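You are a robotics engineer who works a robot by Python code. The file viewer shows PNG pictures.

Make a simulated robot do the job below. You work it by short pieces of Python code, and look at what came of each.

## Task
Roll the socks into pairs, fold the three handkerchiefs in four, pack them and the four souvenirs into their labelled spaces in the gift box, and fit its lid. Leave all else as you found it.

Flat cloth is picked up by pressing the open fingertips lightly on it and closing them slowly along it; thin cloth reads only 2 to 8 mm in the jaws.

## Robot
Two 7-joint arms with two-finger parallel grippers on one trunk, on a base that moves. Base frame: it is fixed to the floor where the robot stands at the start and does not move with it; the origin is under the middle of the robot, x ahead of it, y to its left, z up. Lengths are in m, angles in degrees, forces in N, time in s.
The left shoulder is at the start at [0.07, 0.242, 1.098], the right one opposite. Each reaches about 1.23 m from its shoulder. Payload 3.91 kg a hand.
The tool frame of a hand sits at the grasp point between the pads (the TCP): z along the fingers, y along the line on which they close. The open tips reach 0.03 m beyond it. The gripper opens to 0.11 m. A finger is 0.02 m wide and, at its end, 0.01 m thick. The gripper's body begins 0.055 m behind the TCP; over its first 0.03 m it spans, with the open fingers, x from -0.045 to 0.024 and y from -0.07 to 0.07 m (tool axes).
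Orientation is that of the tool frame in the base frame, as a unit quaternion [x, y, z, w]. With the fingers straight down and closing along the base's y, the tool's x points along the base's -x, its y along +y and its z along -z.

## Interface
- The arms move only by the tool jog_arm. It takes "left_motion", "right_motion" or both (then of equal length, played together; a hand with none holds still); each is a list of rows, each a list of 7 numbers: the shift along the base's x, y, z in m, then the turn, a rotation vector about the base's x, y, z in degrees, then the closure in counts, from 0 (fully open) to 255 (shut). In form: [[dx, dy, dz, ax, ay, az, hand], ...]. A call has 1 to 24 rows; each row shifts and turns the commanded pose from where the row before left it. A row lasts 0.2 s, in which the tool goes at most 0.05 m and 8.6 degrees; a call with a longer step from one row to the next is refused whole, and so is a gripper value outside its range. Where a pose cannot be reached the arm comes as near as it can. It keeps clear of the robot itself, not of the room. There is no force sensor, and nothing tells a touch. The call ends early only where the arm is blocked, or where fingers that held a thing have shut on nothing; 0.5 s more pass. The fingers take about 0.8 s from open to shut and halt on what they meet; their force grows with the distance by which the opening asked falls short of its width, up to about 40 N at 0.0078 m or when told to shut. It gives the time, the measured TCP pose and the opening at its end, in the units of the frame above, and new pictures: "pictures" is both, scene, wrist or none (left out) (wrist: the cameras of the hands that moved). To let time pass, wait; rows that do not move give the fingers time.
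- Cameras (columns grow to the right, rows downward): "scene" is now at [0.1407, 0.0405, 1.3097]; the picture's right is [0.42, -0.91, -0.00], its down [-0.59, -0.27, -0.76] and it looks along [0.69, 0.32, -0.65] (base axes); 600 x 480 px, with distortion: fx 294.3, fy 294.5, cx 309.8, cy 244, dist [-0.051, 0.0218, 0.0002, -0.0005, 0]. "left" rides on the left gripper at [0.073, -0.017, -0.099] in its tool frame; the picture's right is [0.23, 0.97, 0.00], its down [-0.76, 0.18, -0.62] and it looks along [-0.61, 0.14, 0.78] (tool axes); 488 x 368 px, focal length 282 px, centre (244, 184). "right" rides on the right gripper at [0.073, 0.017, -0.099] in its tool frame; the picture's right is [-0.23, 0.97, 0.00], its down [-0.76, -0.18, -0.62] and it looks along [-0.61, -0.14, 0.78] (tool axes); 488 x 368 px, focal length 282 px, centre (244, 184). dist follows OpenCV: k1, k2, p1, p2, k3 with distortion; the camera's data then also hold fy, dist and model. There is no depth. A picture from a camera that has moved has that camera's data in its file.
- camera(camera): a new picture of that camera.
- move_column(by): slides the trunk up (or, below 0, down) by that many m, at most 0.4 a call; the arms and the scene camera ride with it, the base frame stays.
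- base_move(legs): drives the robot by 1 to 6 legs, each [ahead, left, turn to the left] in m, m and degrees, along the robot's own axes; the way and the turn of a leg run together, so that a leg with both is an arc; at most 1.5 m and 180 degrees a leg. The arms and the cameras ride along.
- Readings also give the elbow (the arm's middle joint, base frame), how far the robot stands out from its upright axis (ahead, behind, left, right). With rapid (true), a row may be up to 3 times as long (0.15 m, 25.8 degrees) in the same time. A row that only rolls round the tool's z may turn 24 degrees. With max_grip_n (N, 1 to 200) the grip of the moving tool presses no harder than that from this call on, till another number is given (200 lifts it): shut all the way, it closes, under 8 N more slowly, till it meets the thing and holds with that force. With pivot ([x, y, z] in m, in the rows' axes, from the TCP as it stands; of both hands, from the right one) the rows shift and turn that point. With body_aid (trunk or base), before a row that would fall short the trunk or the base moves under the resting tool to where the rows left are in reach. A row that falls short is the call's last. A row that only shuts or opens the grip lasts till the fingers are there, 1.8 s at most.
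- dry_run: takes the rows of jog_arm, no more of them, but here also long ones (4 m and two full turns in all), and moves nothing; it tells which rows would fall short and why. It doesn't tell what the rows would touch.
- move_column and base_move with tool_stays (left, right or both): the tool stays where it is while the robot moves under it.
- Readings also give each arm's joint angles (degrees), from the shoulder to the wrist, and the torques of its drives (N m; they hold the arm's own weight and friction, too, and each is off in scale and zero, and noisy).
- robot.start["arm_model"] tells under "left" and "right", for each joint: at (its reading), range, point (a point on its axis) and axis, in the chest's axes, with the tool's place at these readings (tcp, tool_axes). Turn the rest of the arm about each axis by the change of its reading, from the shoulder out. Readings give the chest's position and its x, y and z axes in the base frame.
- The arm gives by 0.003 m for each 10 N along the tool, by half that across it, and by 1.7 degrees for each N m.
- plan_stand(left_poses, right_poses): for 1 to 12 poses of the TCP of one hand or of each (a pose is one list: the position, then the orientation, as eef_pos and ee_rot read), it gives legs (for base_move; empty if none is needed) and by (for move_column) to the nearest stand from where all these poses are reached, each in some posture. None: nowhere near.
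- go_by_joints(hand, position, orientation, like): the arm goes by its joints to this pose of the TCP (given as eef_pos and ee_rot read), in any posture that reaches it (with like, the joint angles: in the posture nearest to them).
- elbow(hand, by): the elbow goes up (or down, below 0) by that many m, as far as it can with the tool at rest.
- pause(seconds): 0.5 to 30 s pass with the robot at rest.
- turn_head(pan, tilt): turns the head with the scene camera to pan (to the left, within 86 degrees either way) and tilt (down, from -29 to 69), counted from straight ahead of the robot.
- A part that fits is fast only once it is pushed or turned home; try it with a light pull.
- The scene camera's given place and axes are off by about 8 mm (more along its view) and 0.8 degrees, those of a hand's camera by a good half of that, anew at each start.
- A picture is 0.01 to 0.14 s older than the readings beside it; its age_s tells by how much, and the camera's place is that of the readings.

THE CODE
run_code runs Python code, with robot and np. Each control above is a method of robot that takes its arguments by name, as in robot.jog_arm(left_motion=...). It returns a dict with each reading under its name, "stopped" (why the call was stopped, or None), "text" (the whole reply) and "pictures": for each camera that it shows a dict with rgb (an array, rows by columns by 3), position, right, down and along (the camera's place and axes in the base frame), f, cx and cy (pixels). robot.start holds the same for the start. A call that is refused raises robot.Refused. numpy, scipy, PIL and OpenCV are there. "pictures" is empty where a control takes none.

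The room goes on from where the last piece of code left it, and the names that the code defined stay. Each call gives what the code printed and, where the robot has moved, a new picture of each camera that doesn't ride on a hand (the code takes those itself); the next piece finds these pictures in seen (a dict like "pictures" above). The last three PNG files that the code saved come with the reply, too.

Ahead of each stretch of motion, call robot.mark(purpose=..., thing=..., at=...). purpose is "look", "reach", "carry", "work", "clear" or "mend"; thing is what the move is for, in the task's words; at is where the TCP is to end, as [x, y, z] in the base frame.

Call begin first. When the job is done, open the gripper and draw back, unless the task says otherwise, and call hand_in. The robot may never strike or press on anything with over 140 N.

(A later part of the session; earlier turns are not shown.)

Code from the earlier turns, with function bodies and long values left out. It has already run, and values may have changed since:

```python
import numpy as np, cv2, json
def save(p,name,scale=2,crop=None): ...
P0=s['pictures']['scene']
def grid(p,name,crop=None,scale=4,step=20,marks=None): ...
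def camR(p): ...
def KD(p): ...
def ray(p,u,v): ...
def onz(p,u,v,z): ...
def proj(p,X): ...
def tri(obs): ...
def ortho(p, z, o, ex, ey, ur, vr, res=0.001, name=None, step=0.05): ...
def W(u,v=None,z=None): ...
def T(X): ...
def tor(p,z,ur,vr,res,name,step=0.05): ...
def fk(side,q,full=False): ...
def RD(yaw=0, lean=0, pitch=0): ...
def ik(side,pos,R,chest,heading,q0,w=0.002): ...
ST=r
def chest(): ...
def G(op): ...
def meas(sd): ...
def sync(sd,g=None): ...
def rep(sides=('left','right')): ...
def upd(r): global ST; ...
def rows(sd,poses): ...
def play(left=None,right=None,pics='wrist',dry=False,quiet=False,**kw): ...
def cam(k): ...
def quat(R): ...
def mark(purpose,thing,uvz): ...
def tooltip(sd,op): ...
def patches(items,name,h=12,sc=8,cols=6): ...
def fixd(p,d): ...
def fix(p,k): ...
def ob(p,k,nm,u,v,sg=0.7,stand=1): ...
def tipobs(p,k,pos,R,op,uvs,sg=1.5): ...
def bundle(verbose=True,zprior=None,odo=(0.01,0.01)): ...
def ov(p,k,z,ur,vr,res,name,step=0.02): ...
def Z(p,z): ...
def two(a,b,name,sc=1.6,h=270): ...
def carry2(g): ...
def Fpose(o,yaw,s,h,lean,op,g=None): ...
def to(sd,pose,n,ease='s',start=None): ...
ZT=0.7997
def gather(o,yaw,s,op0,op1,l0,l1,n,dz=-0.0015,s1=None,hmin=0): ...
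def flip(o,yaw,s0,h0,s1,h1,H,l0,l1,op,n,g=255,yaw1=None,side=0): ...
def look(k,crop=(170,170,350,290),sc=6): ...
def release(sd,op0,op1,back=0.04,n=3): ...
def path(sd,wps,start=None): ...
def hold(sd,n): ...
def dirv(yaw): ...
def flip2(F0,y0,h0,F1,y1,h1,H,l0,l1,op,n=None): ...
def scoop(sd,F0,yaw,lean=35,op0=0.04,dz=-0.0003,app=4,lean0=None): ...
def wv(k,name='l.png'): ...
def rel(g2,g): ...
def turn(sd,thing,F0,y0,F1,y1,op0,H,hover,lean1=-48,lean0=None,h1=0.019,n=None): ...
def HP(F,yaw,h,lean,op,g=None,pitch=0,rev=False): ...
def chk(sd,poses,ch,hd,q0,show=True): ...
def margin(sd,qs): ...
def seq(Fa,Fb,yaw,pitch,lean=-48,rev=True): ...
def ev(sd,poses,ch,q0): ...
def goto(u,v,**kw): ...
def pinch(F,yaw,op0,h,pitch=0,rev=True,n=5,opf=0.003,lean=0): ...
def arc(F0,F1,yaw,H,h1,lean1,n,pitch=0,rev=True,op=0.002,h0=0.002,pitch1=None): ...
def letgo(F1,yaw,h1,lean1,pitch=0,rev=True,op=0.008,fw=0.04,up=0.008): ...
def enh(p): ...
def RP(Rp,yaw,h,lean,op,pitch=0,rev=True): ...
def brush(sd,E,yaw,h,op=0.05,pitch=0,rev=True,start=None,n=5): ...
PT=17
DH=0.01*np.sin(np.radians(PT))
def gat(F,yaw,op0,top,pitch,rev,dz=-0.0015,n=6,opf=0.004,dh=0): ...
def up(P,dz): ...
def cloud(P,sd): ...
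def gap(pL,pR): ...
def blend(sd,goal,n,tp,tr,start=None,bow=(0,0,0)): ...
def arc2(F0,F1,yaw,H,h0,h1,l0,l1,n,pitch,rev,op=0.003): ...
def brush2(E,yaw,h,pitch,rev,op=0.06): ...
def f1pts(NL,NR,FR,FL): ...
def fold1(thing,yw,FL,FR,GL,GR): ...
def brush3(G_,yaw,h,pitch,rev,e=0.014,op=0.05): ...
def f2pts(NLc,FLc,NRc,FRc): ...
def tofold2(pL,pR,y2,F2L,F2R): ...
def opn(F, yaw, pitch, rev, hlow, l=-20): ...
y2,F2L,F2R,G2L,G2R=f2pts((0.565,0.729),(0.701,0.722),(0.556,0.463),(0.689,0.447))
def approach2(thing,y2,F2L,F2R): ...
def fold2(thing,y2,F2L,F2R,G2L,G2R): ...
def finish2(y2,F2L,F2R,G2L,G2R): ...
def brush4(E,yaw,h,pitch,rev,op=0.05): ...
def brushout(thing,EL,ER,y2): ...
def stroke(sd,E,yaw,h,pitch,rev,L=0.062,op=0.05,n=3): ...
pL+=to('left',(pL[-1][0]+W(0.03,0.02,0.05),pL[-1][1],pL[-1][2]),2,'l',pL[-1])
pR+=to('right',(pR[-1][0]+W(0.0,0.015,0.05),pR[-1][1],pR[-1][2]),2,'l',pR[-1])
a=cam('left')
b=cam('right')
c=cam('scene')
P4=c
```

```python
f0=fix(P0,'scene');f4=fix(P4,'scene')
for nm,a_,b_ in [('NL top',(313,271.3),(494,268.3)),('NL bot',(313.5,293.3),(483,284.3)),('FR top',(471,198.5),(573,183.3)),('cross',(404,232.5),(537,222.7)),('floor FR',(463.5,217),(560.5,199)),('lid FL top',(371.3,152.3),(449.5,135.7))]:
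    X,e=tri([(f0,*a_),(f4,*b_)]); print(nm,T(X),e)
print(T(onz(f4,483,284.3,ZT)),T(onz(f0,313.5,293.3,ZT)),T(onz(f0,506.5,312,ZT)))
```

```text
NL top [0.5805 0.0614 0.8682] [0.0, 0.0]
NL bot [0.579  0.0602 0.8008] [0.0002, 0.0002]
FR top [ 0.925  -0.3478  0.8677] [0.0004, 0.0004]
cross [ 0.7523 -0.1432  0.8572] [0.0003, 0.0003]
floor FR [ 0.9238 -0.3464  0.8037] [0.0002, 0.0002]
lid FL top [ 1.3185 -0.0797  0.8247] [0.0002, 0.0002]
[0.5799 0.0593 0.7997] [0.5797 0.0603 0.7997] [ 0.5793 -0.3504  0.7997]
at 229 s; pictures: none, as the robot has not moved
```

```python
yw,FR,FL,GR,GL=f1pts((0.846,0.141),(0.848,0.410),(0.576,0.413),(0.575,0.145)); print(yw,FL,FR,GL,GR)
mark('reach','blue handkerchief',(*FL,0.87))
goto(0.06,0.28,tool_stays='left'); rep()
pL=blend('left',HP(FL,yw,0.04,0,0.034,rev=False),13,(0,13),(0,13)); pR=blend('right',HP(FR,yw,0.04,0,0.034,rev=False),13,(0,13),(0,13),bow=(0,0,0.01))
print(gap(pL,pR))
play(left=pL,right=pR); sync('left');sync('right')
a=cam('left');b=cam('right')
ov(a,'left',ZT+0.001,(0.54,0.66),(0.34,0.46),0.0003,'l.png');ov(b,'right',ZT+0.001,(0.54,0.66),(0.10,0.22),0.0003,'r.png')
```

```text
-90.73857871321076 [0.6127 0.3915] [0.6123 0.1655] [0.7977 0.3896] [0.7963 0.1626]
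base [0.0599 0.2763 0.    ] 17.5
left uvz [0.6992 0.4187 0.9088] err mm [0. 0. 0.] ang 0.0 op 0.0498 q [  81.   44.  -95.  113.   94.  -88. -114.] tq [44.49, 0.33, 21.98, 1.65, 0.24, 0.01, -0.1]
right uvz [0.638  0.2037 0.9091] err mm [0. 0. 0.] ang 0.0 op 0.0496 q [ 103.   34. -124.  132. -119.   67.  -72.] tq [38.74, -0.07, 14.84, 2.45, 0.06, -0.21, 0.32]
[0.072 0.071 0.071 0.071 0.069 0.07  0.076 0.085 0.08  0.075 0.074 0.075 0.078]
left uvz [0.5964 0.3904 0.8695] err mm [ 0.6 -1.3 -0.2] ang 0.4 op 0.0354 q [ 74.  46. -96. 130.  70. -83.  -5.] tq [37.98, 1.79, 18.9, 3.97, 0.0, 0.05, -0.08]
right uvz [0.5956 0.1637 0.8696] err mm [ 0.3 -2.  -0.1] ang 0.2 op 0.0346 q [  90.   43. -114.  130. -106.   72.    1.] tq [35.74, 2.56, 15.77, 5.81, 0.22, -0.21, 0.15]
at 239 s; pictures: scene, l.png, r.png
```

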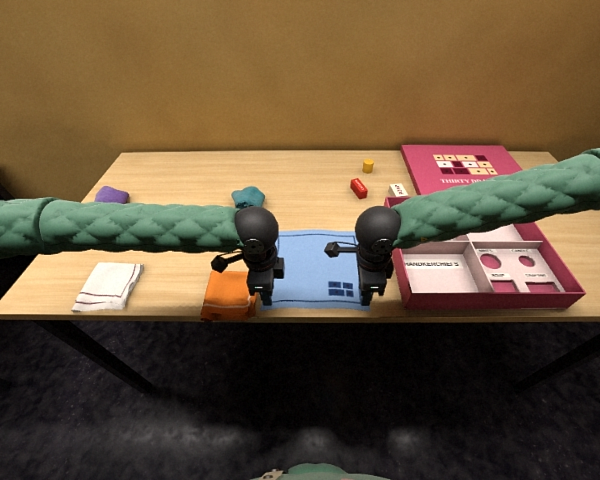

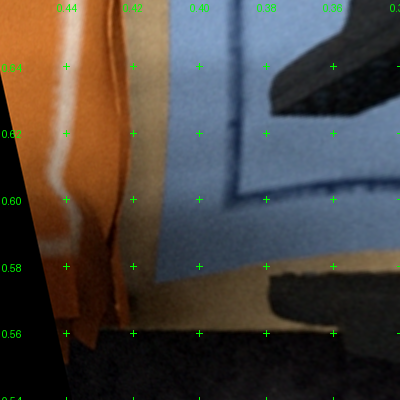

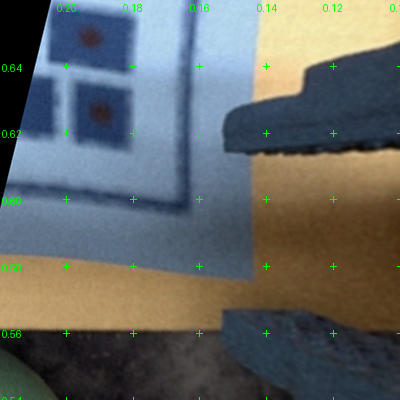

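```python
FL=FL+[0.003,0];FR=FR+[0.003,0]
thing='blue handkerchief'
mark('reach',thing,(*FL,0.83))
play(left=to('left',HP(FL,yw,-0.0005,0,0.034),3,'o'),right=to('right',HP(FR,yw,-0.0005,0,0.034),3,'o'),pics=None)
mark('work',thing,(*GL,0.84))
play(left=pinch(FL,yw,0.034,-0.0005,rev=False),right=pinch(FR,yw,0.034,-0.0005,rev=False))
pL=arc2(FL,GL,yw,0.078,0.002,0.009,0,-20,12,0,False,0.002)+opn(GL,yw,0,False,0.0055); pR=arc2(FR,GR,yw,0.078,0.002,0.009,0,-20,12,0,False,0.002)+opn(GR,yw,0,False,0.0055)
r=play(left=pL,right=pR,dry=True)
if min(ST['left_opening'],ST['right_opening'])>0.001 and 'every row' in r['text']:
    play(left=pL,right=pR)
a=cam('left');b=cam('right');two(a,b,'a.png')
ov(enh(a),'left',ZT+0.005,(0.70,0.88),(0.32,0.46),0.0003,'l.png');ov(enh(b),'right',ZT+0.005,(0.70,0.88),(0.10,0.24),0.0003,'r.png')
```

```text
left uvz [0.5979 0.3915 0.8313] err mm [-0.8 -0.3  2.1] ang 0.3 op 0.0323 q [ 72.  45. -99. 128.  66. -81.  -5.] tq [35.44, 1.45, 16.02, 3.61, -0.03, 0.19, -0.07]
right uvz [0.5982 0.1658 0.831 ] err mm [-0.1  0.1  1.8] ang 0.2 op 0.0346 q [  87.   42. -116.  128. -110.   70.    1.] tq [34.86, 3.43, 13.09, 4.26, 0.21, -0.35, 0.25]
left uvz [0.6136 0.3912 0.8313] err mm [-0.6 -0.4  2.1] ang 0.3 op 0.002 q [ 72.  45. -98. 126.  67. -81.  -7.] tq [35.67, 1.69, 16.08, 3.24, -0.16, 0.06, -0.08]
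right uvz [0.6134 0.1661 0.831 ] err mm [-0.3  0.5  1.8] ang 0.3 op 0.002 q [  87.   41. -116.  126. -109.   70.   -0.] tq [36.14, 3.04, 14.26, 4.29, -0.05, -0.19, 0.32]
every row is in reach
left uvz [0.8113 0.3889 0.835 ] err mm [-0.4 -0.5 -0.2] ang 0.4 op 0.0503 q [ 76.  38. -95. 102.  75. -80. -25.] tq [48.64, 1.35, 22.94, 2.59, -0.12, 0.01, -0.06]
right uvz [0.8104 0.1624 0.8347] err mm [ 0.1 -0.1 -0.5] ang 0.2 op 0.0498 q [  89.   36. -112.  102.  -97.   68.  -21.] tq [47.28, 2.33, 19.45, 2.32, 0.31, -0.19, 0.22]
at 246 s; pictures: scene, a.png, l.png, r.png
```

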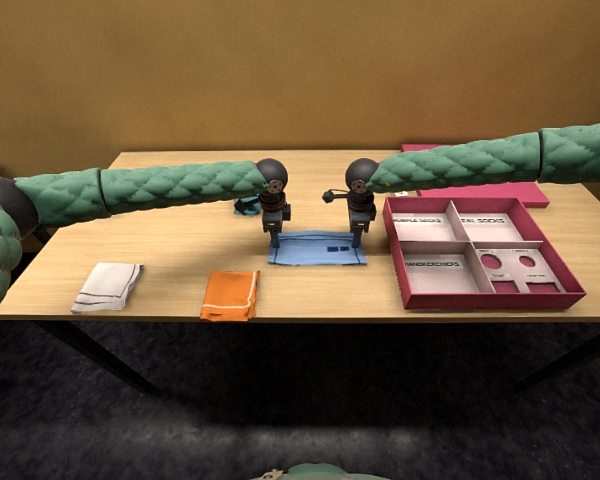

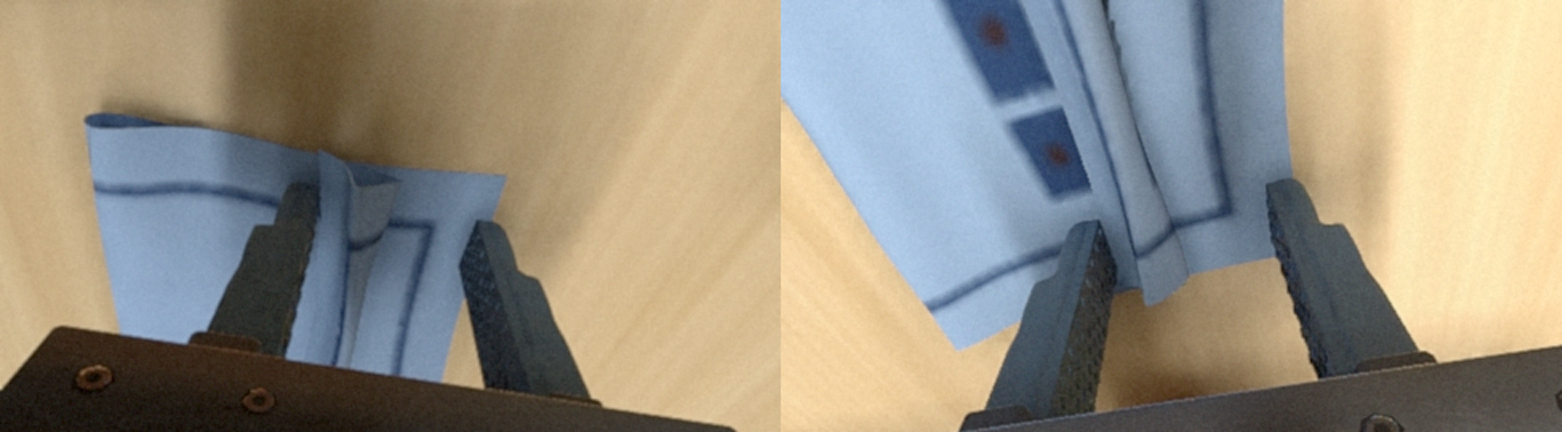

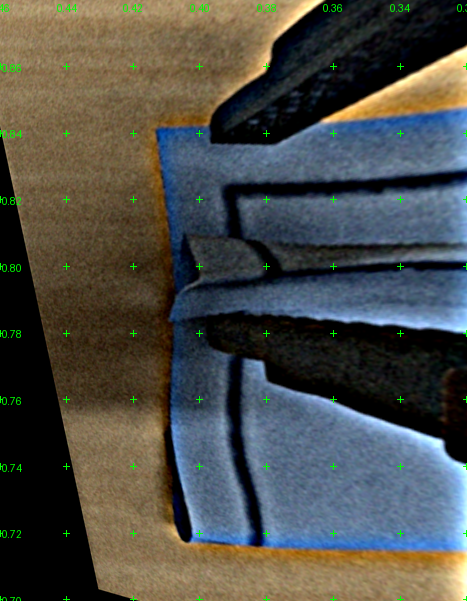

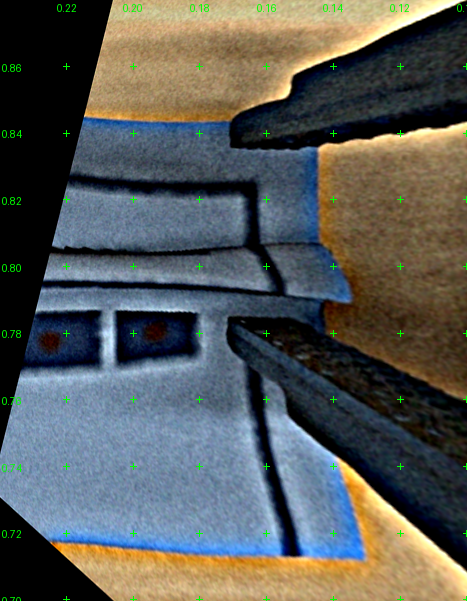

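```python
def brush5(E,yaw,h,pitch,rev,op=0.05):
    d=dirv(yaw);E=np.array(E)
    return [RP(E+s_*d,yaw,h+dh,0,op,pitch,rev) for s_,dh in[(0.003,0),(0.009,0.005),(0.015,0.011),(0.025,0.012),(0.037,0.007),(0.05,0.003),(0.064,0.003)]]
pL=brush5((0.787,0.3895),yw,0.005,0,False);pR=brush5((0.786,0.163),yw,0.005,0,False)
mark('work',thing,T(pL[-1][0]))
pL+=[(pL[-1][0]+W(-0.005,0,0.025),*pL[-1][1:]),(pL[-1][0]+W(-0.025,0,0.055),*pL[-1][1:])];pR+=[(pR[-1][0]+W(-0.005,0,0.025),*pR[-1][1:]),(pR[-1][0]+W(-0.025,0,0.055),*pR[-1][1:])]
play(left=pL,right=pR)
a=cam('left');b=cam('right');two(a,b,'a.png')
c=cam('scene'); ov(enh(c),'scene',ZT+0.003,(0.68,0.90),(0.08,0.46),0.0004,'b.png')
```

```text
left uvz [0.8492 0.3882 0.8941] err mm [-1.8 -0.2  1.4] ang 0.4 op 0.0503 q [ 80.  36. -93.  99.  80. -82. -28.] tq [49.79, 0.05, 23.19, 1.34, -0.06, 0.0, -0.03]
right uvz [0.8495 0.1622 0.8945] err mm [-0.5  0.3  1.8] ang 0.2 op 0.0498 q [  92.   35. -110.   99.  -92.   71.  -25.] tq [46.82, 1.93, 20.48, 0.89, 0.41, -0.08, 0.27]
at 249 s; pictures: scene, a.png, b.png
```

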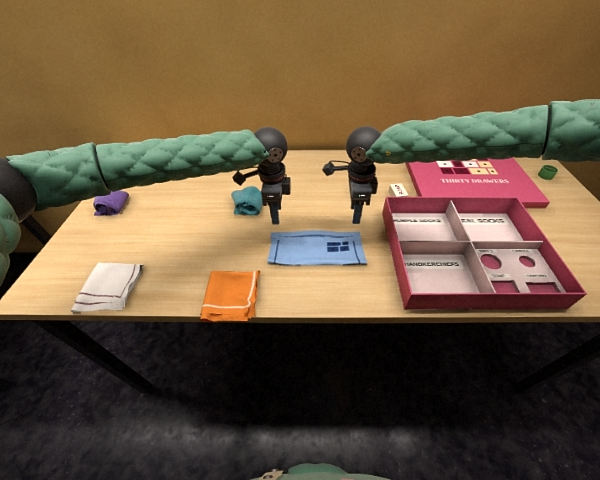

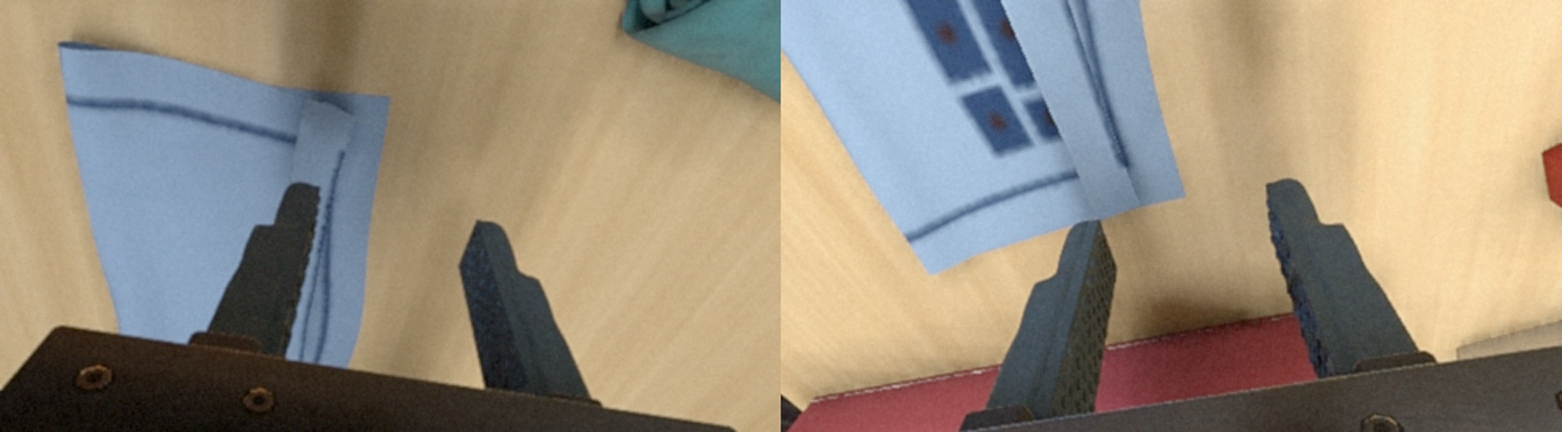

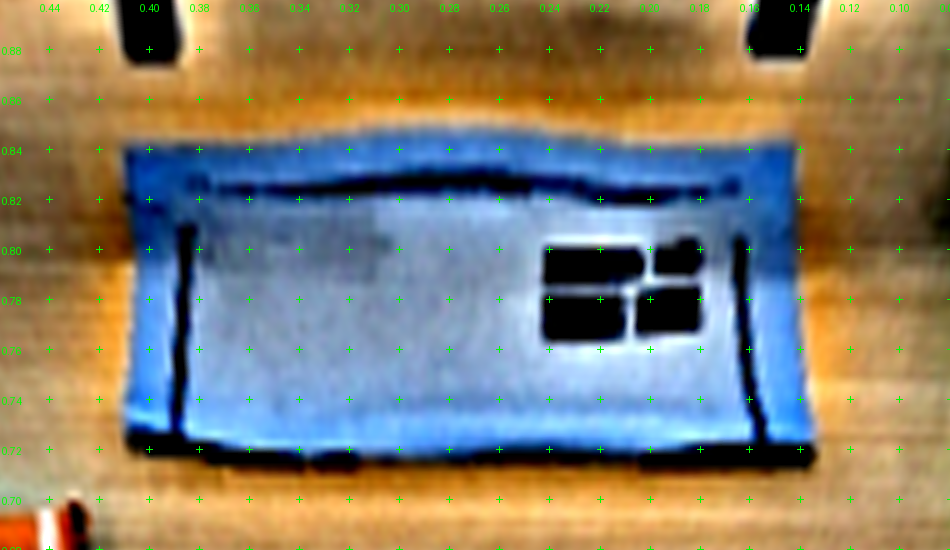

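```python
ov(enh(a),'left',ZT+0.005,(0.70,0.88),(0.32,0.46),0.0003,'l.png');ov(enh(b),'right',ZT+0.005,(0.70,0.88),(0.10,0.24),0.0003,'r.png')
```

```text
at 249 s; pictures: l.png, r.png
```

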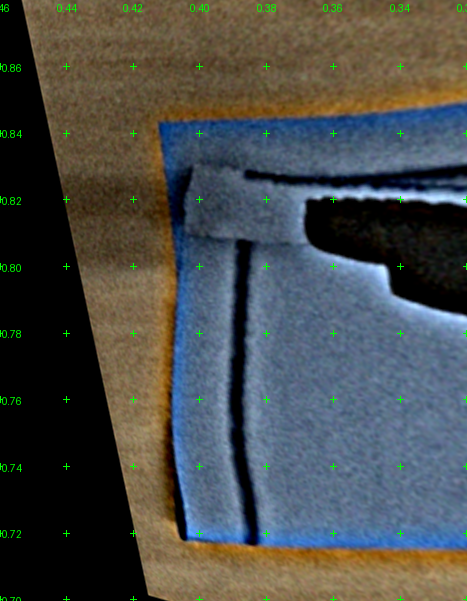

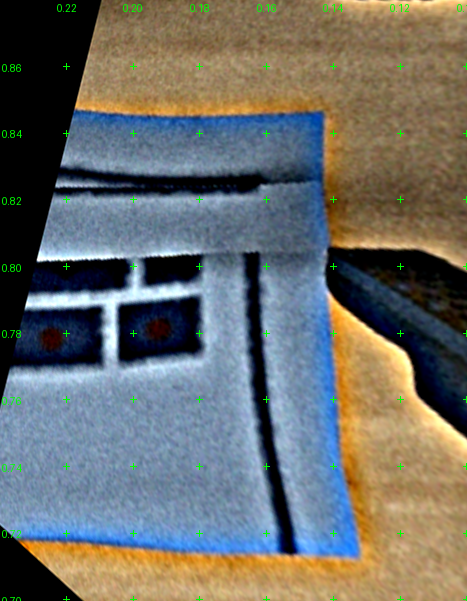

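```python
sync('left');sync('right')
pL=brush('left',(0.807,0.375),yw,0.004,rev=False,n=3);pR=brush('right',(0.803,0.18),yw,0.004,rev=False,n=3)
mark('work',thing,T(pL[-1][0]))
play(left=pL+[up(pL[-1],0.03)],right=pR+[up(pR[-1],0.03)])
a=cam('left');b=cam('right');two(a,b,'a.png')
c=cam('scene'); ov(enh(c),'scene',ZT+0.003,(0.68,0.90),(0.08,0.46),0.0004,'b.png')
```

```text
left uvz [0.8796 0.374  0.868 ] err mm [ 1.6 -0.1 -0.7] ang 0.4 op 0.0503 q [ 78.  33. -93.  93.  79. -81. -30.] tq [51.47, -0.27, 23.1, 1.56, 0.03, 0.08, -0.08]
right uvz [0.8743 0.1791 0.8673] err mm [ 0.3  0.  -1.4] ang 0.2 op 0.0498 q [  90.   32. -110.   94.  -92.   70.  -27.] tq [48.39, 1.53, 19.63, 1.31, 0.34, -0.23, 0.32]
at 252 s; pictures: scene, a.png, b.png
```

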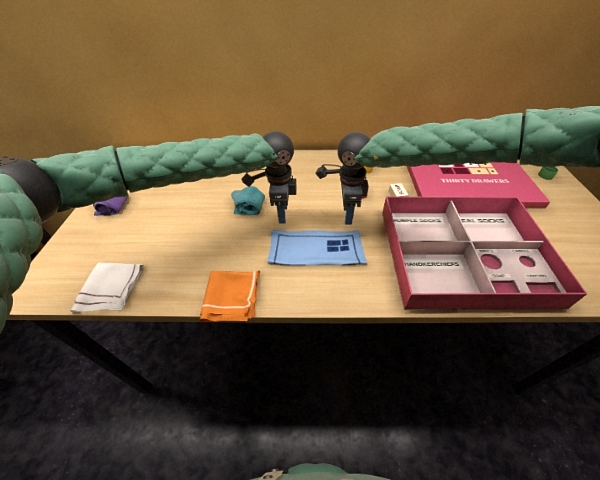

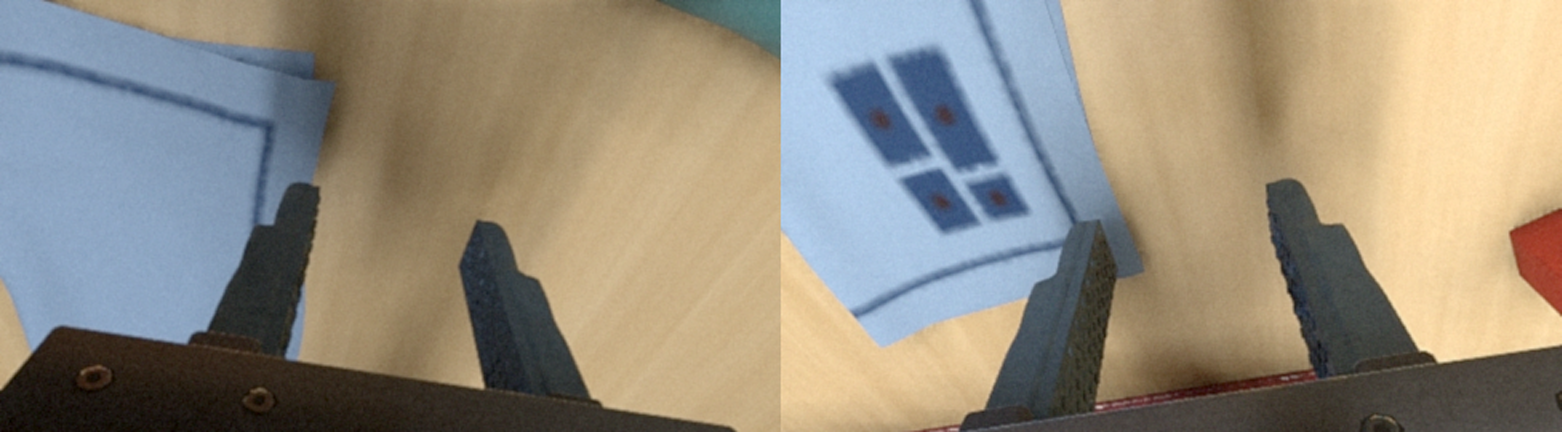

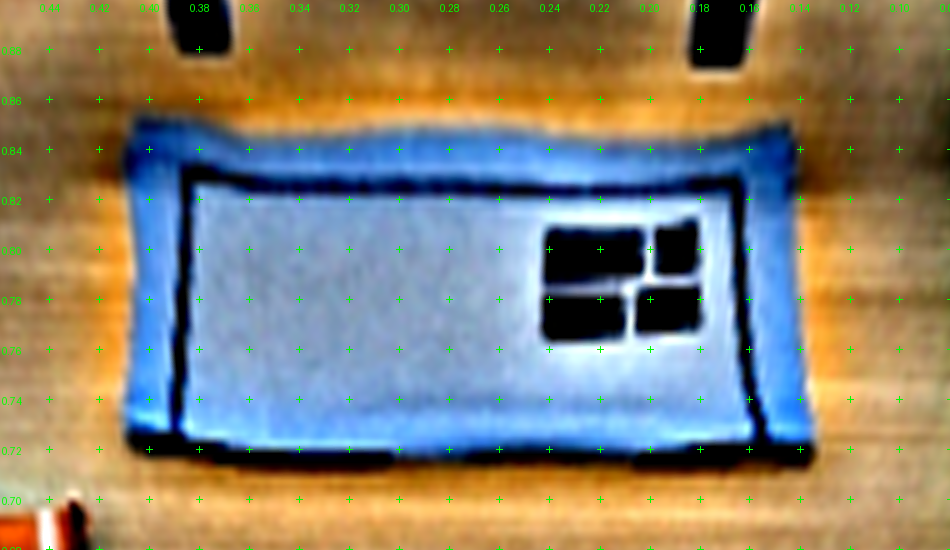

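```python
y2=0.0
F2L=np.array([0.824,0.142+0.041]);F2R=np.array([0.740,0.135+0.041]);G2L=np.array([0.824,0.409-0.049]);G2R=np.array([0.742,0.408-0.049])
sL,cL=gat(F2L,y2,0.044,0.0032,-PT,True,dh=DH); sR,cR=gat(F2R,y2,0.044,0.0032,PT,False,dh=DH)
pL=blend('left',up(sL,0.035),15,(5,15),(0,14),bow=(0.03,0,0.01)); pR=blend('right',up(sR,0.035),15,(0,10),(0,14),bow=(0,0,0.01))
print(gap(pL,pR)); r=play(left=pL,right=pR,dry=True)
if gap(pL,pR).min()>0.025 and 'every row' in r['text']:
    mark('reach',thing,T(sL[0])); play(left=pL,right=pR); sync('left');sync('right')
    a=cam('left');b=cam('right')
    ov(enh(a),'left',ZT+0.003,(0.69,0.88),(0.09,0.25),0.0003,'l.png');ov(enh(b),'right',ZT+0.003,(0.69,0.88),(0.09,0.25),0.0003,'r.png')
```

```text
[0.048 0.053 0.063 0.08  0.101 0.098 0.101 0.091 0.084 0.08  0.069 0.062 0.056 0.049 0.039]
every row is in reach
left uvz [0.8337 0.1584 0.8657] err mm [ 1.3 -0.9 -1. ] ang 0.2 op 0.0442 q [  78.   12.  -93.   78.   93.  -91. -114.] tq [56.64, -2.06, 22.77, 1.99, 0.32, -0.14, -0.08]
right uvz [0.7328 0.1512 0.8653] err mm [ 1.1 -1.  -1.4] ang 0.2 op 0.044 q [  98.   40. -123.  121. -120.   58.  -89.] tq [41.18, -0.13, 16.69, 2.43, 0.15, -0.25, 0.34]
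at 256 s; pictures: scene, l.png, r.png
```

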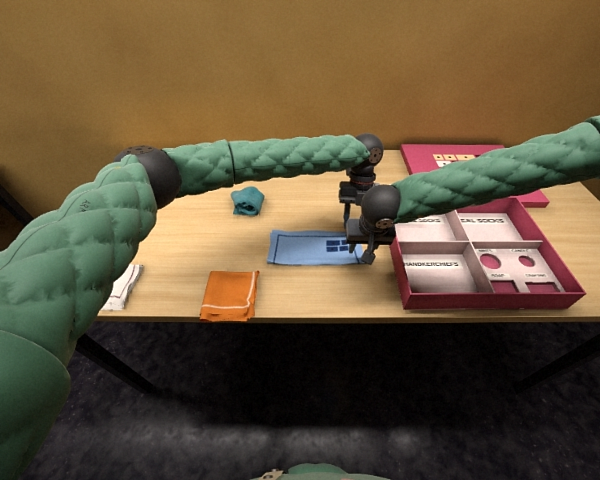

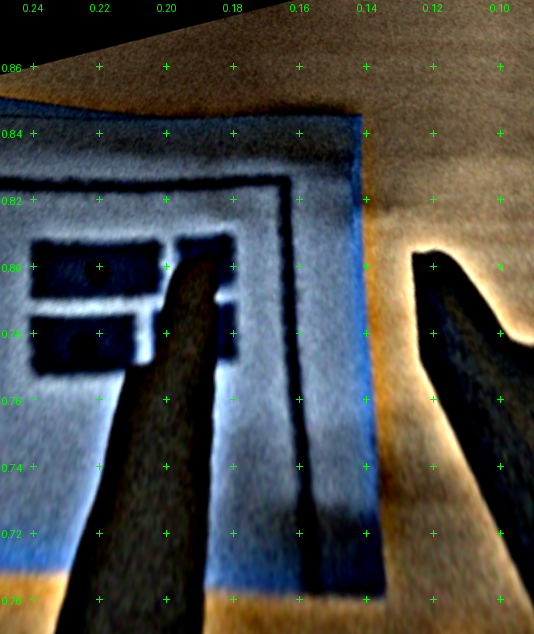

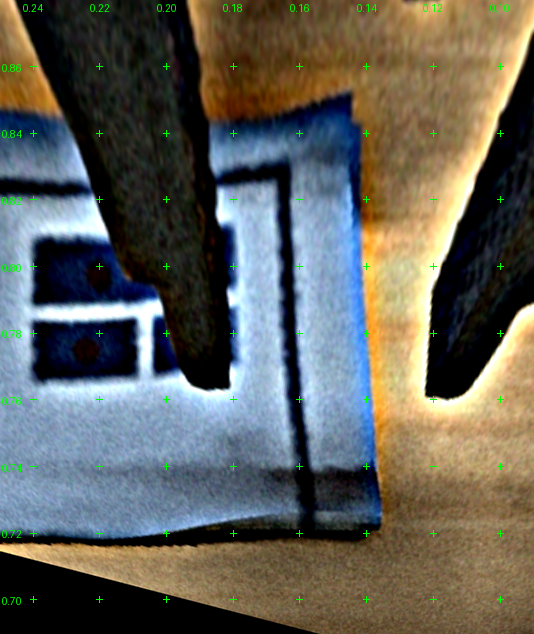

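```python
play(left=to('left',sL,3,'o'),right=to('right',sR,3,'o'),pics=None)
mark('work',thing,(*G2L,0.84))
pL=arc2(F2L,G2L,y2,0.078,0.005,0.015,8,-20,13,-PT,True,0.004); pR=arc2(F2R,G2R,y2,0.078,0.005,0.015,8,-20,13,PT,False,0.004)
play(left=cL+[cL[-1]]*2+pL[:3],right=cR+[cR[-1]]*2+pR[:3])
two(cam('left'),cam('right'),'a.png')
c=cam('scene'); ov(enh(c),'scene',ZT+0.003,(0.68,0.90),(0.08,0.46),0.0004,'b.png')
```

```text
left uvz [0.8325 0.1605 0.8332] err mm [0.1 1.2 1.5] ang 0.3 op 0.0441 q [  76.   11.  -94.   77.   92.  -90. -114.] tq [52.64, -3.09, 20.02, 2.36, 0.47, -0.09, -0.08]
right uvz [0.7312 0.1522 0.833 ] err mm [-0.4 -0.   1.3] ang 0.4 op 0.044 q [  95.   40. -124.  120. -123.   57.  -88.] tq [38.97, 0.27, 15.57, 2.88, 0.31, -0.61, 0.4]
left uvz [0.8329 0.1966 0.8799] err mm [0.2 1.2 0.3] ang 0.4 op 0.0027 q [  79.   16.  -93.   82.   94.  -92. -114.] tq [55.14, -2.65, 22.77, 1.36, 0.27, -0.08, -0.07]
right uvz [0.7314 0.1899 0.8797] err mm [-0.1  1.1  0.1] ang 0.2 op 0.0022 q [  98.   36. -121.  121. -118.   61.  -87.] tq [41.02, 2.05, 16.56, 2.51, 0.06, -0.27, 0.19]
at 261 s; pictures: scene, a.png, b.png
```

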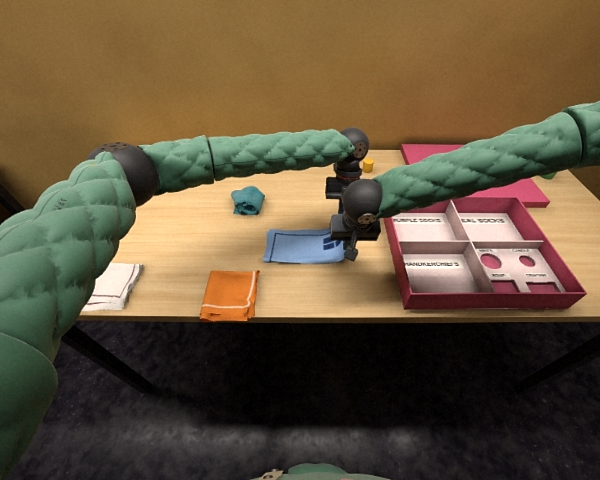

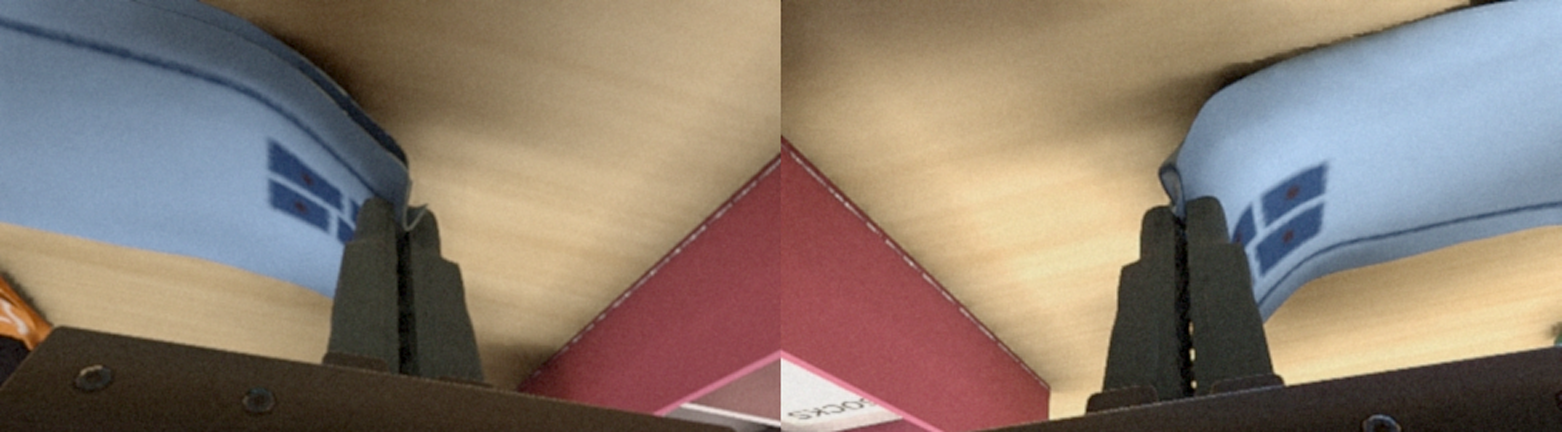

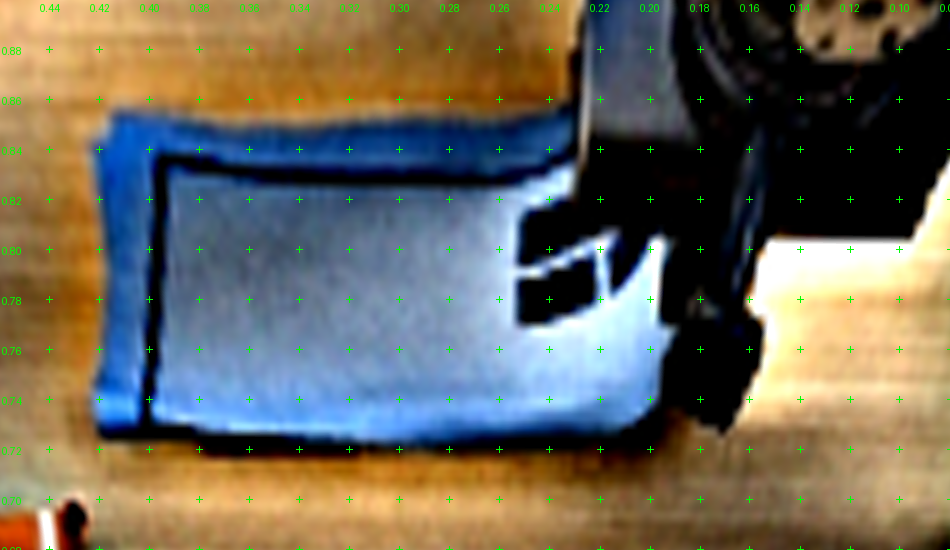

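```python
G2L=np.array([0.828,0.378]);G2R=np.array([0.747,0.378])
pL=arc2(F2L,G2L,y2,0.078,0.005,0.015,8,-20,13,-PT,True,0.004)[3:]+opn(G2L,y2,-PT,True,0.012); pR=arc2(F2R,G2R,y2,0.078,0.005,0.015,8,-20,13,PT,False,0.004)[3:]+opn(G2R,y2,PT,False,0.012)
r=play(left=pL,right=pR,dry=True)
if 'every row' in r['text']:
    play(left=pL,right=pR); a=cam('left');b=cam('right');two(a,b,'a.png')
    ov(enh(b),'right',ZT+0.008,(0.69,0.89),(0.26,0.46),0.0003,'r.png');ov(enh(a),'left',ZT+0.008,(0.69,0.89),(0.26,0.46),0.0003,'l.png')
```

```text
every row is in reach
left uvz [0.8369 0.3932 0.8408] err mm [0.1 1.2 0.4] ang 0.1 op 0.0505 q [  76.   33.  -93.   90.   92.  -89. -124.] tq [52.21, 0.55, 22.62, 1.84, 0.26, -0.09, -0.11]
right uvz [0.7379 0.3931 0.8401] err mm [-0.3  1.1 -0.3] ang 0.3 op 0.0504 q [  93.   13. -118.  106. -115.   66.  -78.] tq [47.17, 2.48, 18.38, 1.77, 0.13, -0.02, 0.17]
at 264 s; pictures: scene, a.png, r.png, l.png
```

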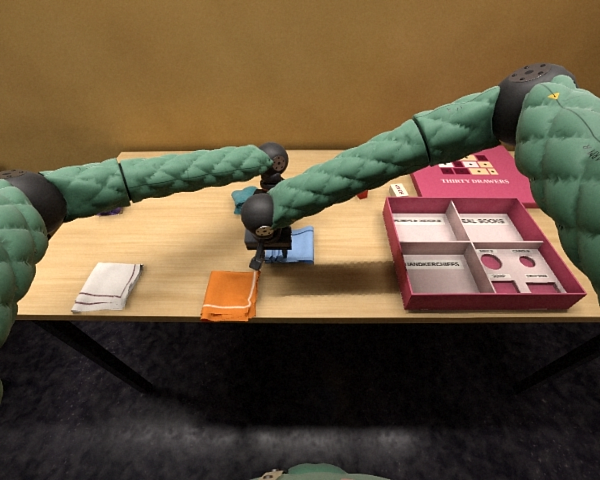

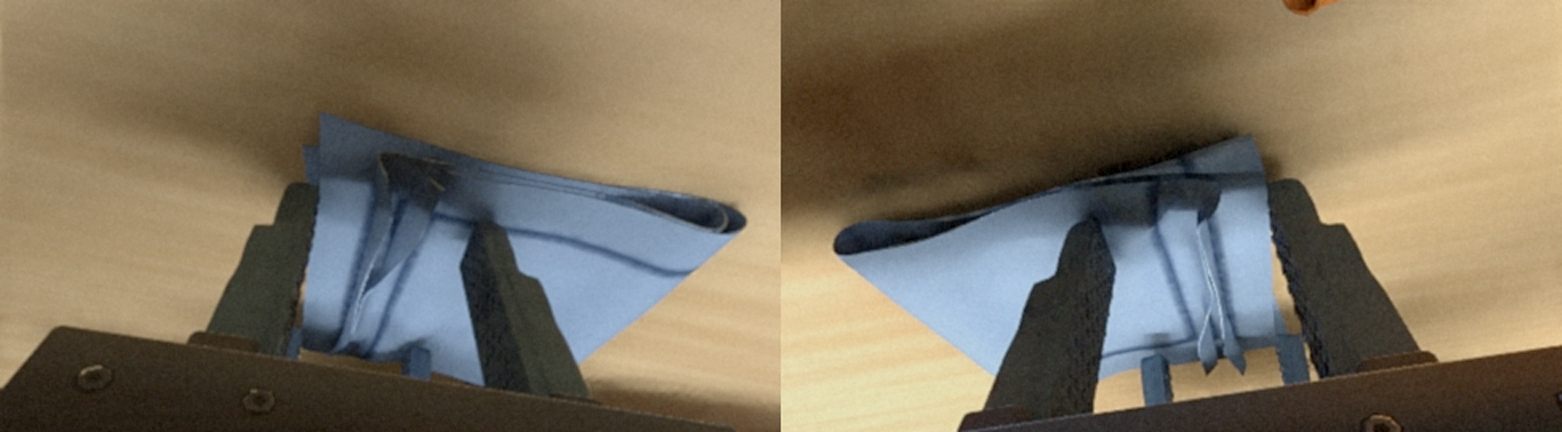

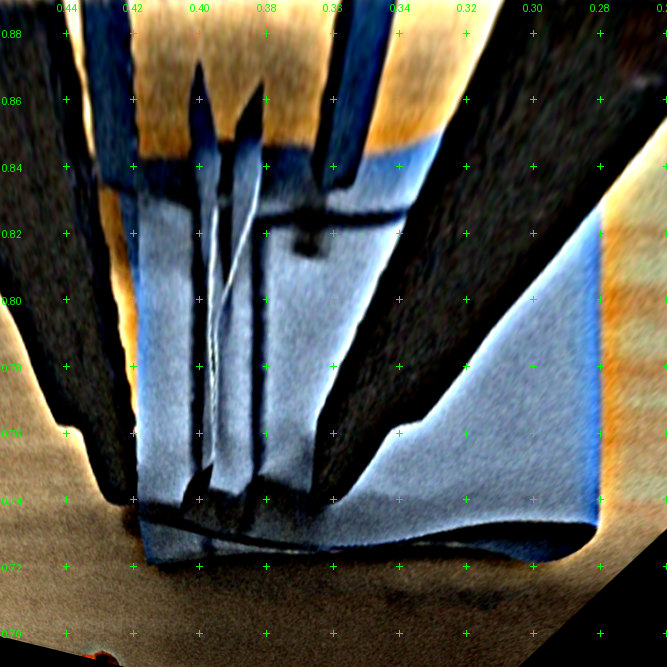

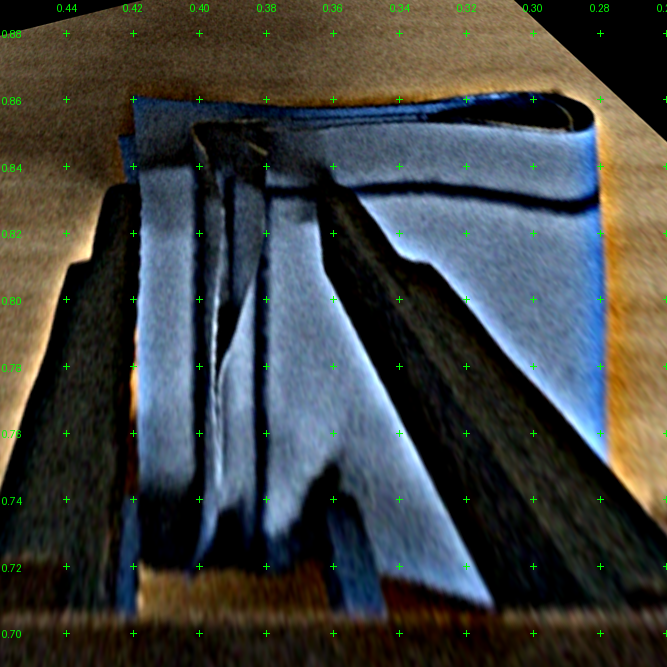

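```python
def st(u,pitch,rev): return [RP((u,v),y2,h,0,0.05,pitch,rev) for v,h in[(0.377,0.013),(0.388,0.013),(0.399,0.013),(0.409,0.0125),(0.416,0.014),(0.42,0.03)]]
pL=st(0.826,-PT,True);pR=st(0.747,PT,False)
mark('work',thing,T(pL[-2][0]))
pL+=to('left',(pL[-1][0]+W(0.03,0.0,0.055),pL[-1][1],pL[-1][2]),2,'l',pL[-1]);pR+=to('right',(pR[-1][0]+W(-0.01,-0.03,0.055),pR[-1][1],pR[-1][2]),2,'l',pR[-1])
play(left=pL,right=pR)
a=cam('left');b=cam('right');two(a,b,'a.png')
ov(enh(b),'right',ZT+0.008,(0.69,0.89),(0.26,0.46),0.0003,'r.png');ov(enh(a),'left',ZT+0.008,(0.69,0.89),(0.26,0.46),0.0003,'l.png')
```

```text
left uvz [0.8644 0.4448 0.9135] err mm [-0.4 -0.2  0.1] ang 0.1 op 0.0505 q [  80.   37.  -90.   89.   95.  -94. -128.] tq [51.89, 0.05, 23.58, 1.43, 0.23, -0.11, -0.04]
right uvz [0.7279 0.4146 0.913 ] err mm [-0.3 -0.4 -0.4] ang 0.2 op 0.0504 q [  97.   12. -114.  109. -109.   69.  -78.] tq [45.86, 2.72, 19.32, -0.06, 0.08, -0.22, 0.22]
at 267 s; pictures: scene, a.png, r.png, l.png
```

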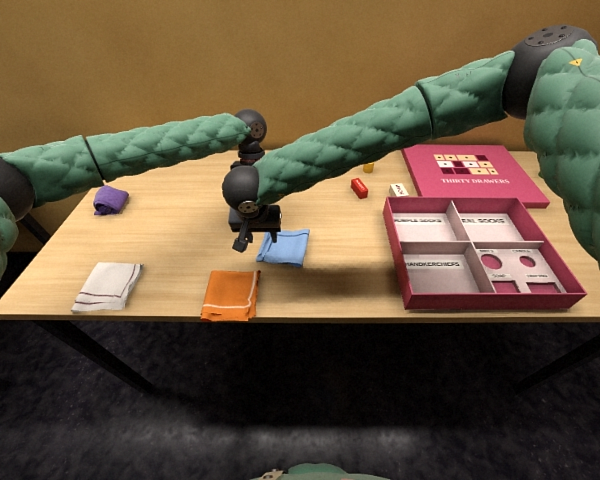

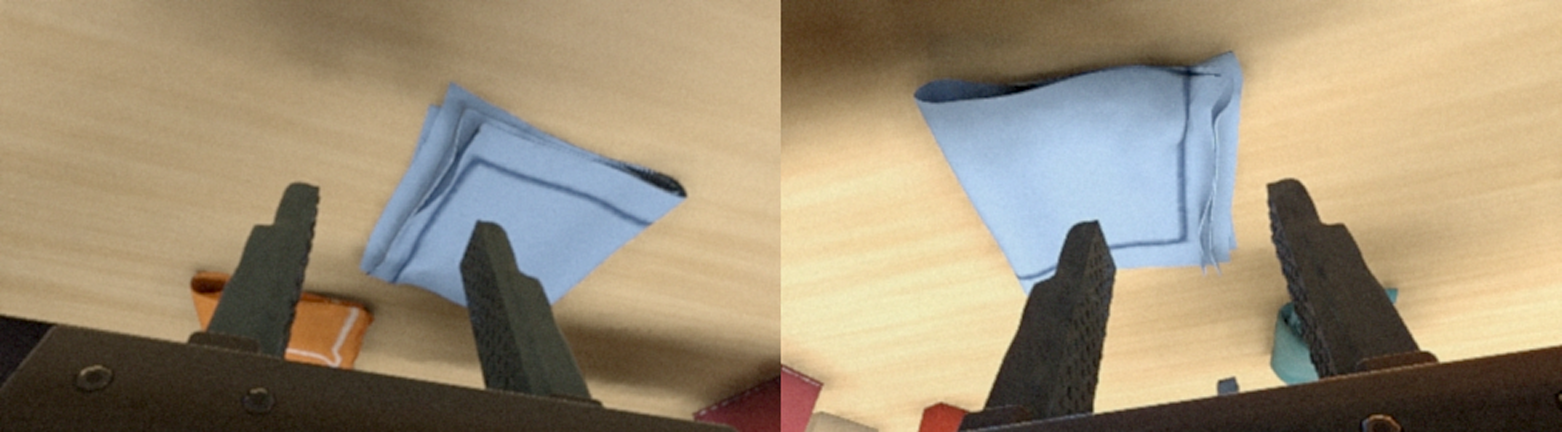

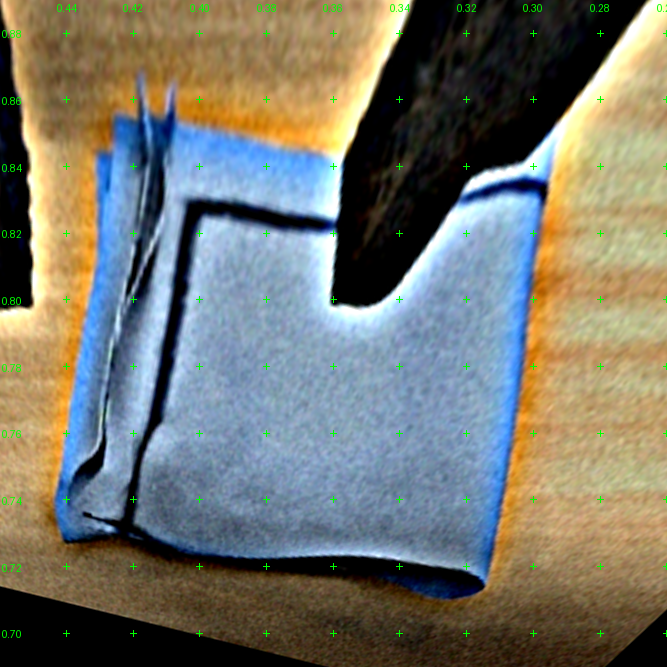

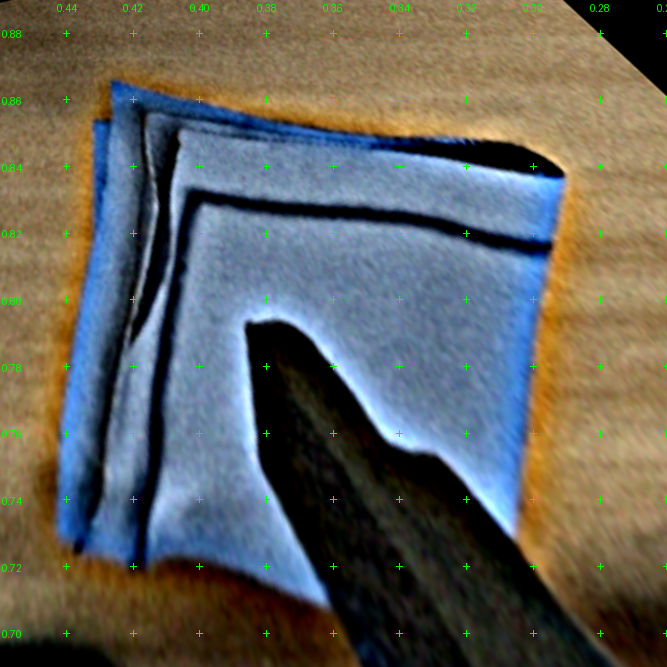

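```python
c=cam('scene'); P5=c
ov(c,'scene',0.804,(0.55,0.96),(-0.38,0.10),0.0005,'a.png')
for ub,vb in((0.06,0.276),(0.16,0.30),(0.20,0.33)):
    ch=W(ub,vb,1.247); print(ub,vb)
    for sd,q0,ps in(('left',[80,37,-90,89,80,-90,50],[(0.65,0.88,0.83),(0.667,-0.10,1.04),(0.667,0.01,0.85),(0.98,0.97,0.83),(0.84,-0.04,0.95),(0.84,-0.04,0.835)]),('right',[97,12,-114,109,-109,69,-78],[(0.63,0.55,0.83),(0.667,0.01,1.04),(0.667,-0.1,0.84),(0.98,0.52,0.83),(0.84,-0.245,0.835)])):
        for p in ps:
            q,e,_=ik(sd,W(p),RD(0),ch,17.5,np.array(q0,float)); print('  ',sd,p,np.round(q),round(e,3))
```

```text
0.06 0.276
   left (0.65, 0.88, 0.83) [ 72.  82. -96. 107.  80. -68.  26.] 0.0
   left (0.667, -0.1, 1.04) [ 84.  -9. -86.  84.  83. -95.  92.] 0.0
   left (0.667, 0.01, 0.85) [ 70.   3. -92.  93.  70. -88.  90.] 0.0
   left (0.98, 0.97, 0.83) [ 73.  47. -84.  43.  87. -77.  -5.] 0.0
   left (0.84, -0.04, 0.95) [ 80.  -7. -88.  66.  80. -89.  72.] 0.0
   left (0.84, -0.04, 0.835) [ 73.  -8. -91.  61.  75. -83.  69.] 0.0
   right (0.63, 0.55, 0.83) [  85.   -1. -111.   95.  -96.   70.  -81.] 0.0
   right (0.667, 0.01, 1.04) [ 107.   60. -113.  126.  -87.   79. -116.] 0.0
   right (0.667, -0.1, 0.84) [  98.   65. -127.  118. -101.   63. -125.] 0.0
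   right (0.98, 0.52, 0.83) [  79.  -11. -101.   37.  -90.   76. -130.] 0.0
   right (0.84, -0.245, 0.835) [  91.   61. -116.   88.  -89.   65. -152.] 0.0
0.16 0.3
   left (0.65, 0.88, 0.83) [ 71.  91. -99. 119.  76. -66.  31.] 0.0
   left (0.667, -0.1, 1.04) [ 83. -12. -86.  91.  83. -96. 103.] 0.0
   left (0.667, 0.01, 0.85) [ 67.  -0. -93. 100.  67. -92. 100.] 0.0
   left (0.98, 0.97, 0.83) [ 72.  61. -88.  69.  87. -74.   8.] 0.0
   left (0.84, -0.04, 0.95) [ 78.  -6. -88.  78.  78. -90.  83.] 0.0
   left (0.84, -0.04, 0.835) [ 71.  -7. -92.  74.  72. -85.  81.] 0.0
   right (0.63, 0.55, 0.83) [  86.   -1. -113.  107. -101.   70.  -69.] 0.0
   right (0.667, 0.01, 1.04) [ 109.   69. -114.  138.  -90.   81. -112.] 0.0
   right (0.667, -0.1, 0.84) [  98.   76. -128.  129. -109.   66. -123.] 0.0
   right (0.98, 0.52, 0.83) [  82.    0. -106.   66.  -91.   73. -113.] 0.0
   right (0.84, -0.245, 0.835) [  95.   71. -121.  101.  -94.   64. -149.] 0.0
0.2 0.33
   left (0.65, 0.88, 0.83) [  70.   93. -101.  125.   72.  -65.   36.] 0.0
   left (0.667, -0.1, 1.04) [ 82. -16. -86.  91.  83. -96. 106.] 0.0
   left (0.667, 0.01, 0.85) [ 66.  -4. -93. 101.  66. -93. 104.] 0.0
   left (0.98, 0.97, 0.83) [ 72.  65. -89.  79.  86. -73.  14.] 0.0
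   left (0.84, -0.04, 0.95) [ 78.  -9. -89.  79.  78. -91.  87.] 0.0
   left (0.84, -0.04, 0.835) [ 70.  -9. -92.  75.  71. -86.  85.] 0.0
   right (0.63, 0.55, 0.83) [  86.    1. -114.  114. -103.   70.  -64.] 0.0
   right (0.667, 0.01, 1.04) [ 108.   76. -113.  142.  -91.   84. -114.] 0.0
   right (0.667, -0.1, 0.84) [  94.   83. -125.  132. -111.   67. -127.] 0.0
   right (0.98, 0.52, 0.83) [  84.    5. -108.   76.  -91.   71. -107.] 0.0
   right (0.84, -0.245, 0.835) [  95.   76. -122.  104.  -95.   64. -151.] 0.0
at 267 s; pictures: a.png
```

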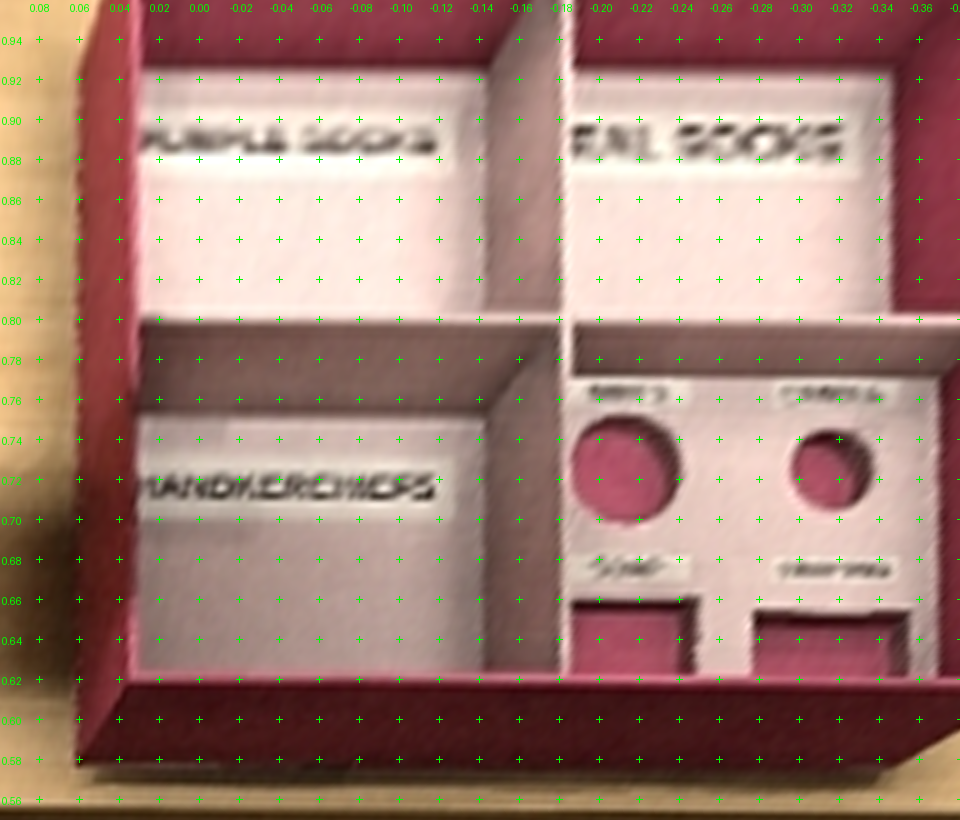

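```python
def spine(S,yaw,rev,top=0.0065,bite=0.029,op0=0.042):
    F=np.array(S)+bite*dirv(yaw); s_,c_=gat(F,yaw,op0,top,0,rev,dz=-0.001,opf=0.006); return F,s_,c_
FB,sB,cB=spine((0.780,0.303),-9,False)
FO,sO,cO=spine((0.632,0.558),180,False)
pR=blend('right',up(sB,0.04),6,(0,6),(0,6),bow=(0,0,0.0)); pL=blend('left',up(sO,0.05),9,(0,9),(0,9),bow=(0,0.05,0.0))
print(gap(pL,pR))
mark('reach','blue handkerchief',T(sB[0]))
play(left=pL,right=pR); sync('left');sync('right')
a=cam('left');b=cam('right')
ov(enh(b),'right',ZT+0.010,(0.69,0.89),(0.26,0.46),0.0003,'r.png');ov(enh(a),'left',ZT+0.010,(0.53,0.73),(0.40,0.60),0.0003,'l.png')
```

```text
[0.046 0.007 0.023 0.064 0.097 0.123 0.134 0.146 0.15 ]
left uvz [0.6322 0.5541 0.8825] err mm [0.2 0.5 0.2] ang 0.2 op 0.0414 q [  72.   66.  -92.  128.   76.  -74. -117.] tq [30.83, 5.03, 19.57, 3.48, 0.0, 0.18, -0.02]
right uvz [0.78   0.3084 0.8718] err mm [-0.7  1.  -0.5] ang 0.4 op 0.0414 q [  91.   26. -112.  103.  -94.   62.  -93.] tq [48.39, 2.13, 19.54, 1.26, 0.25, -0.37, 0.25]
at 270 s; pictures: scene, r.png, l.png
```

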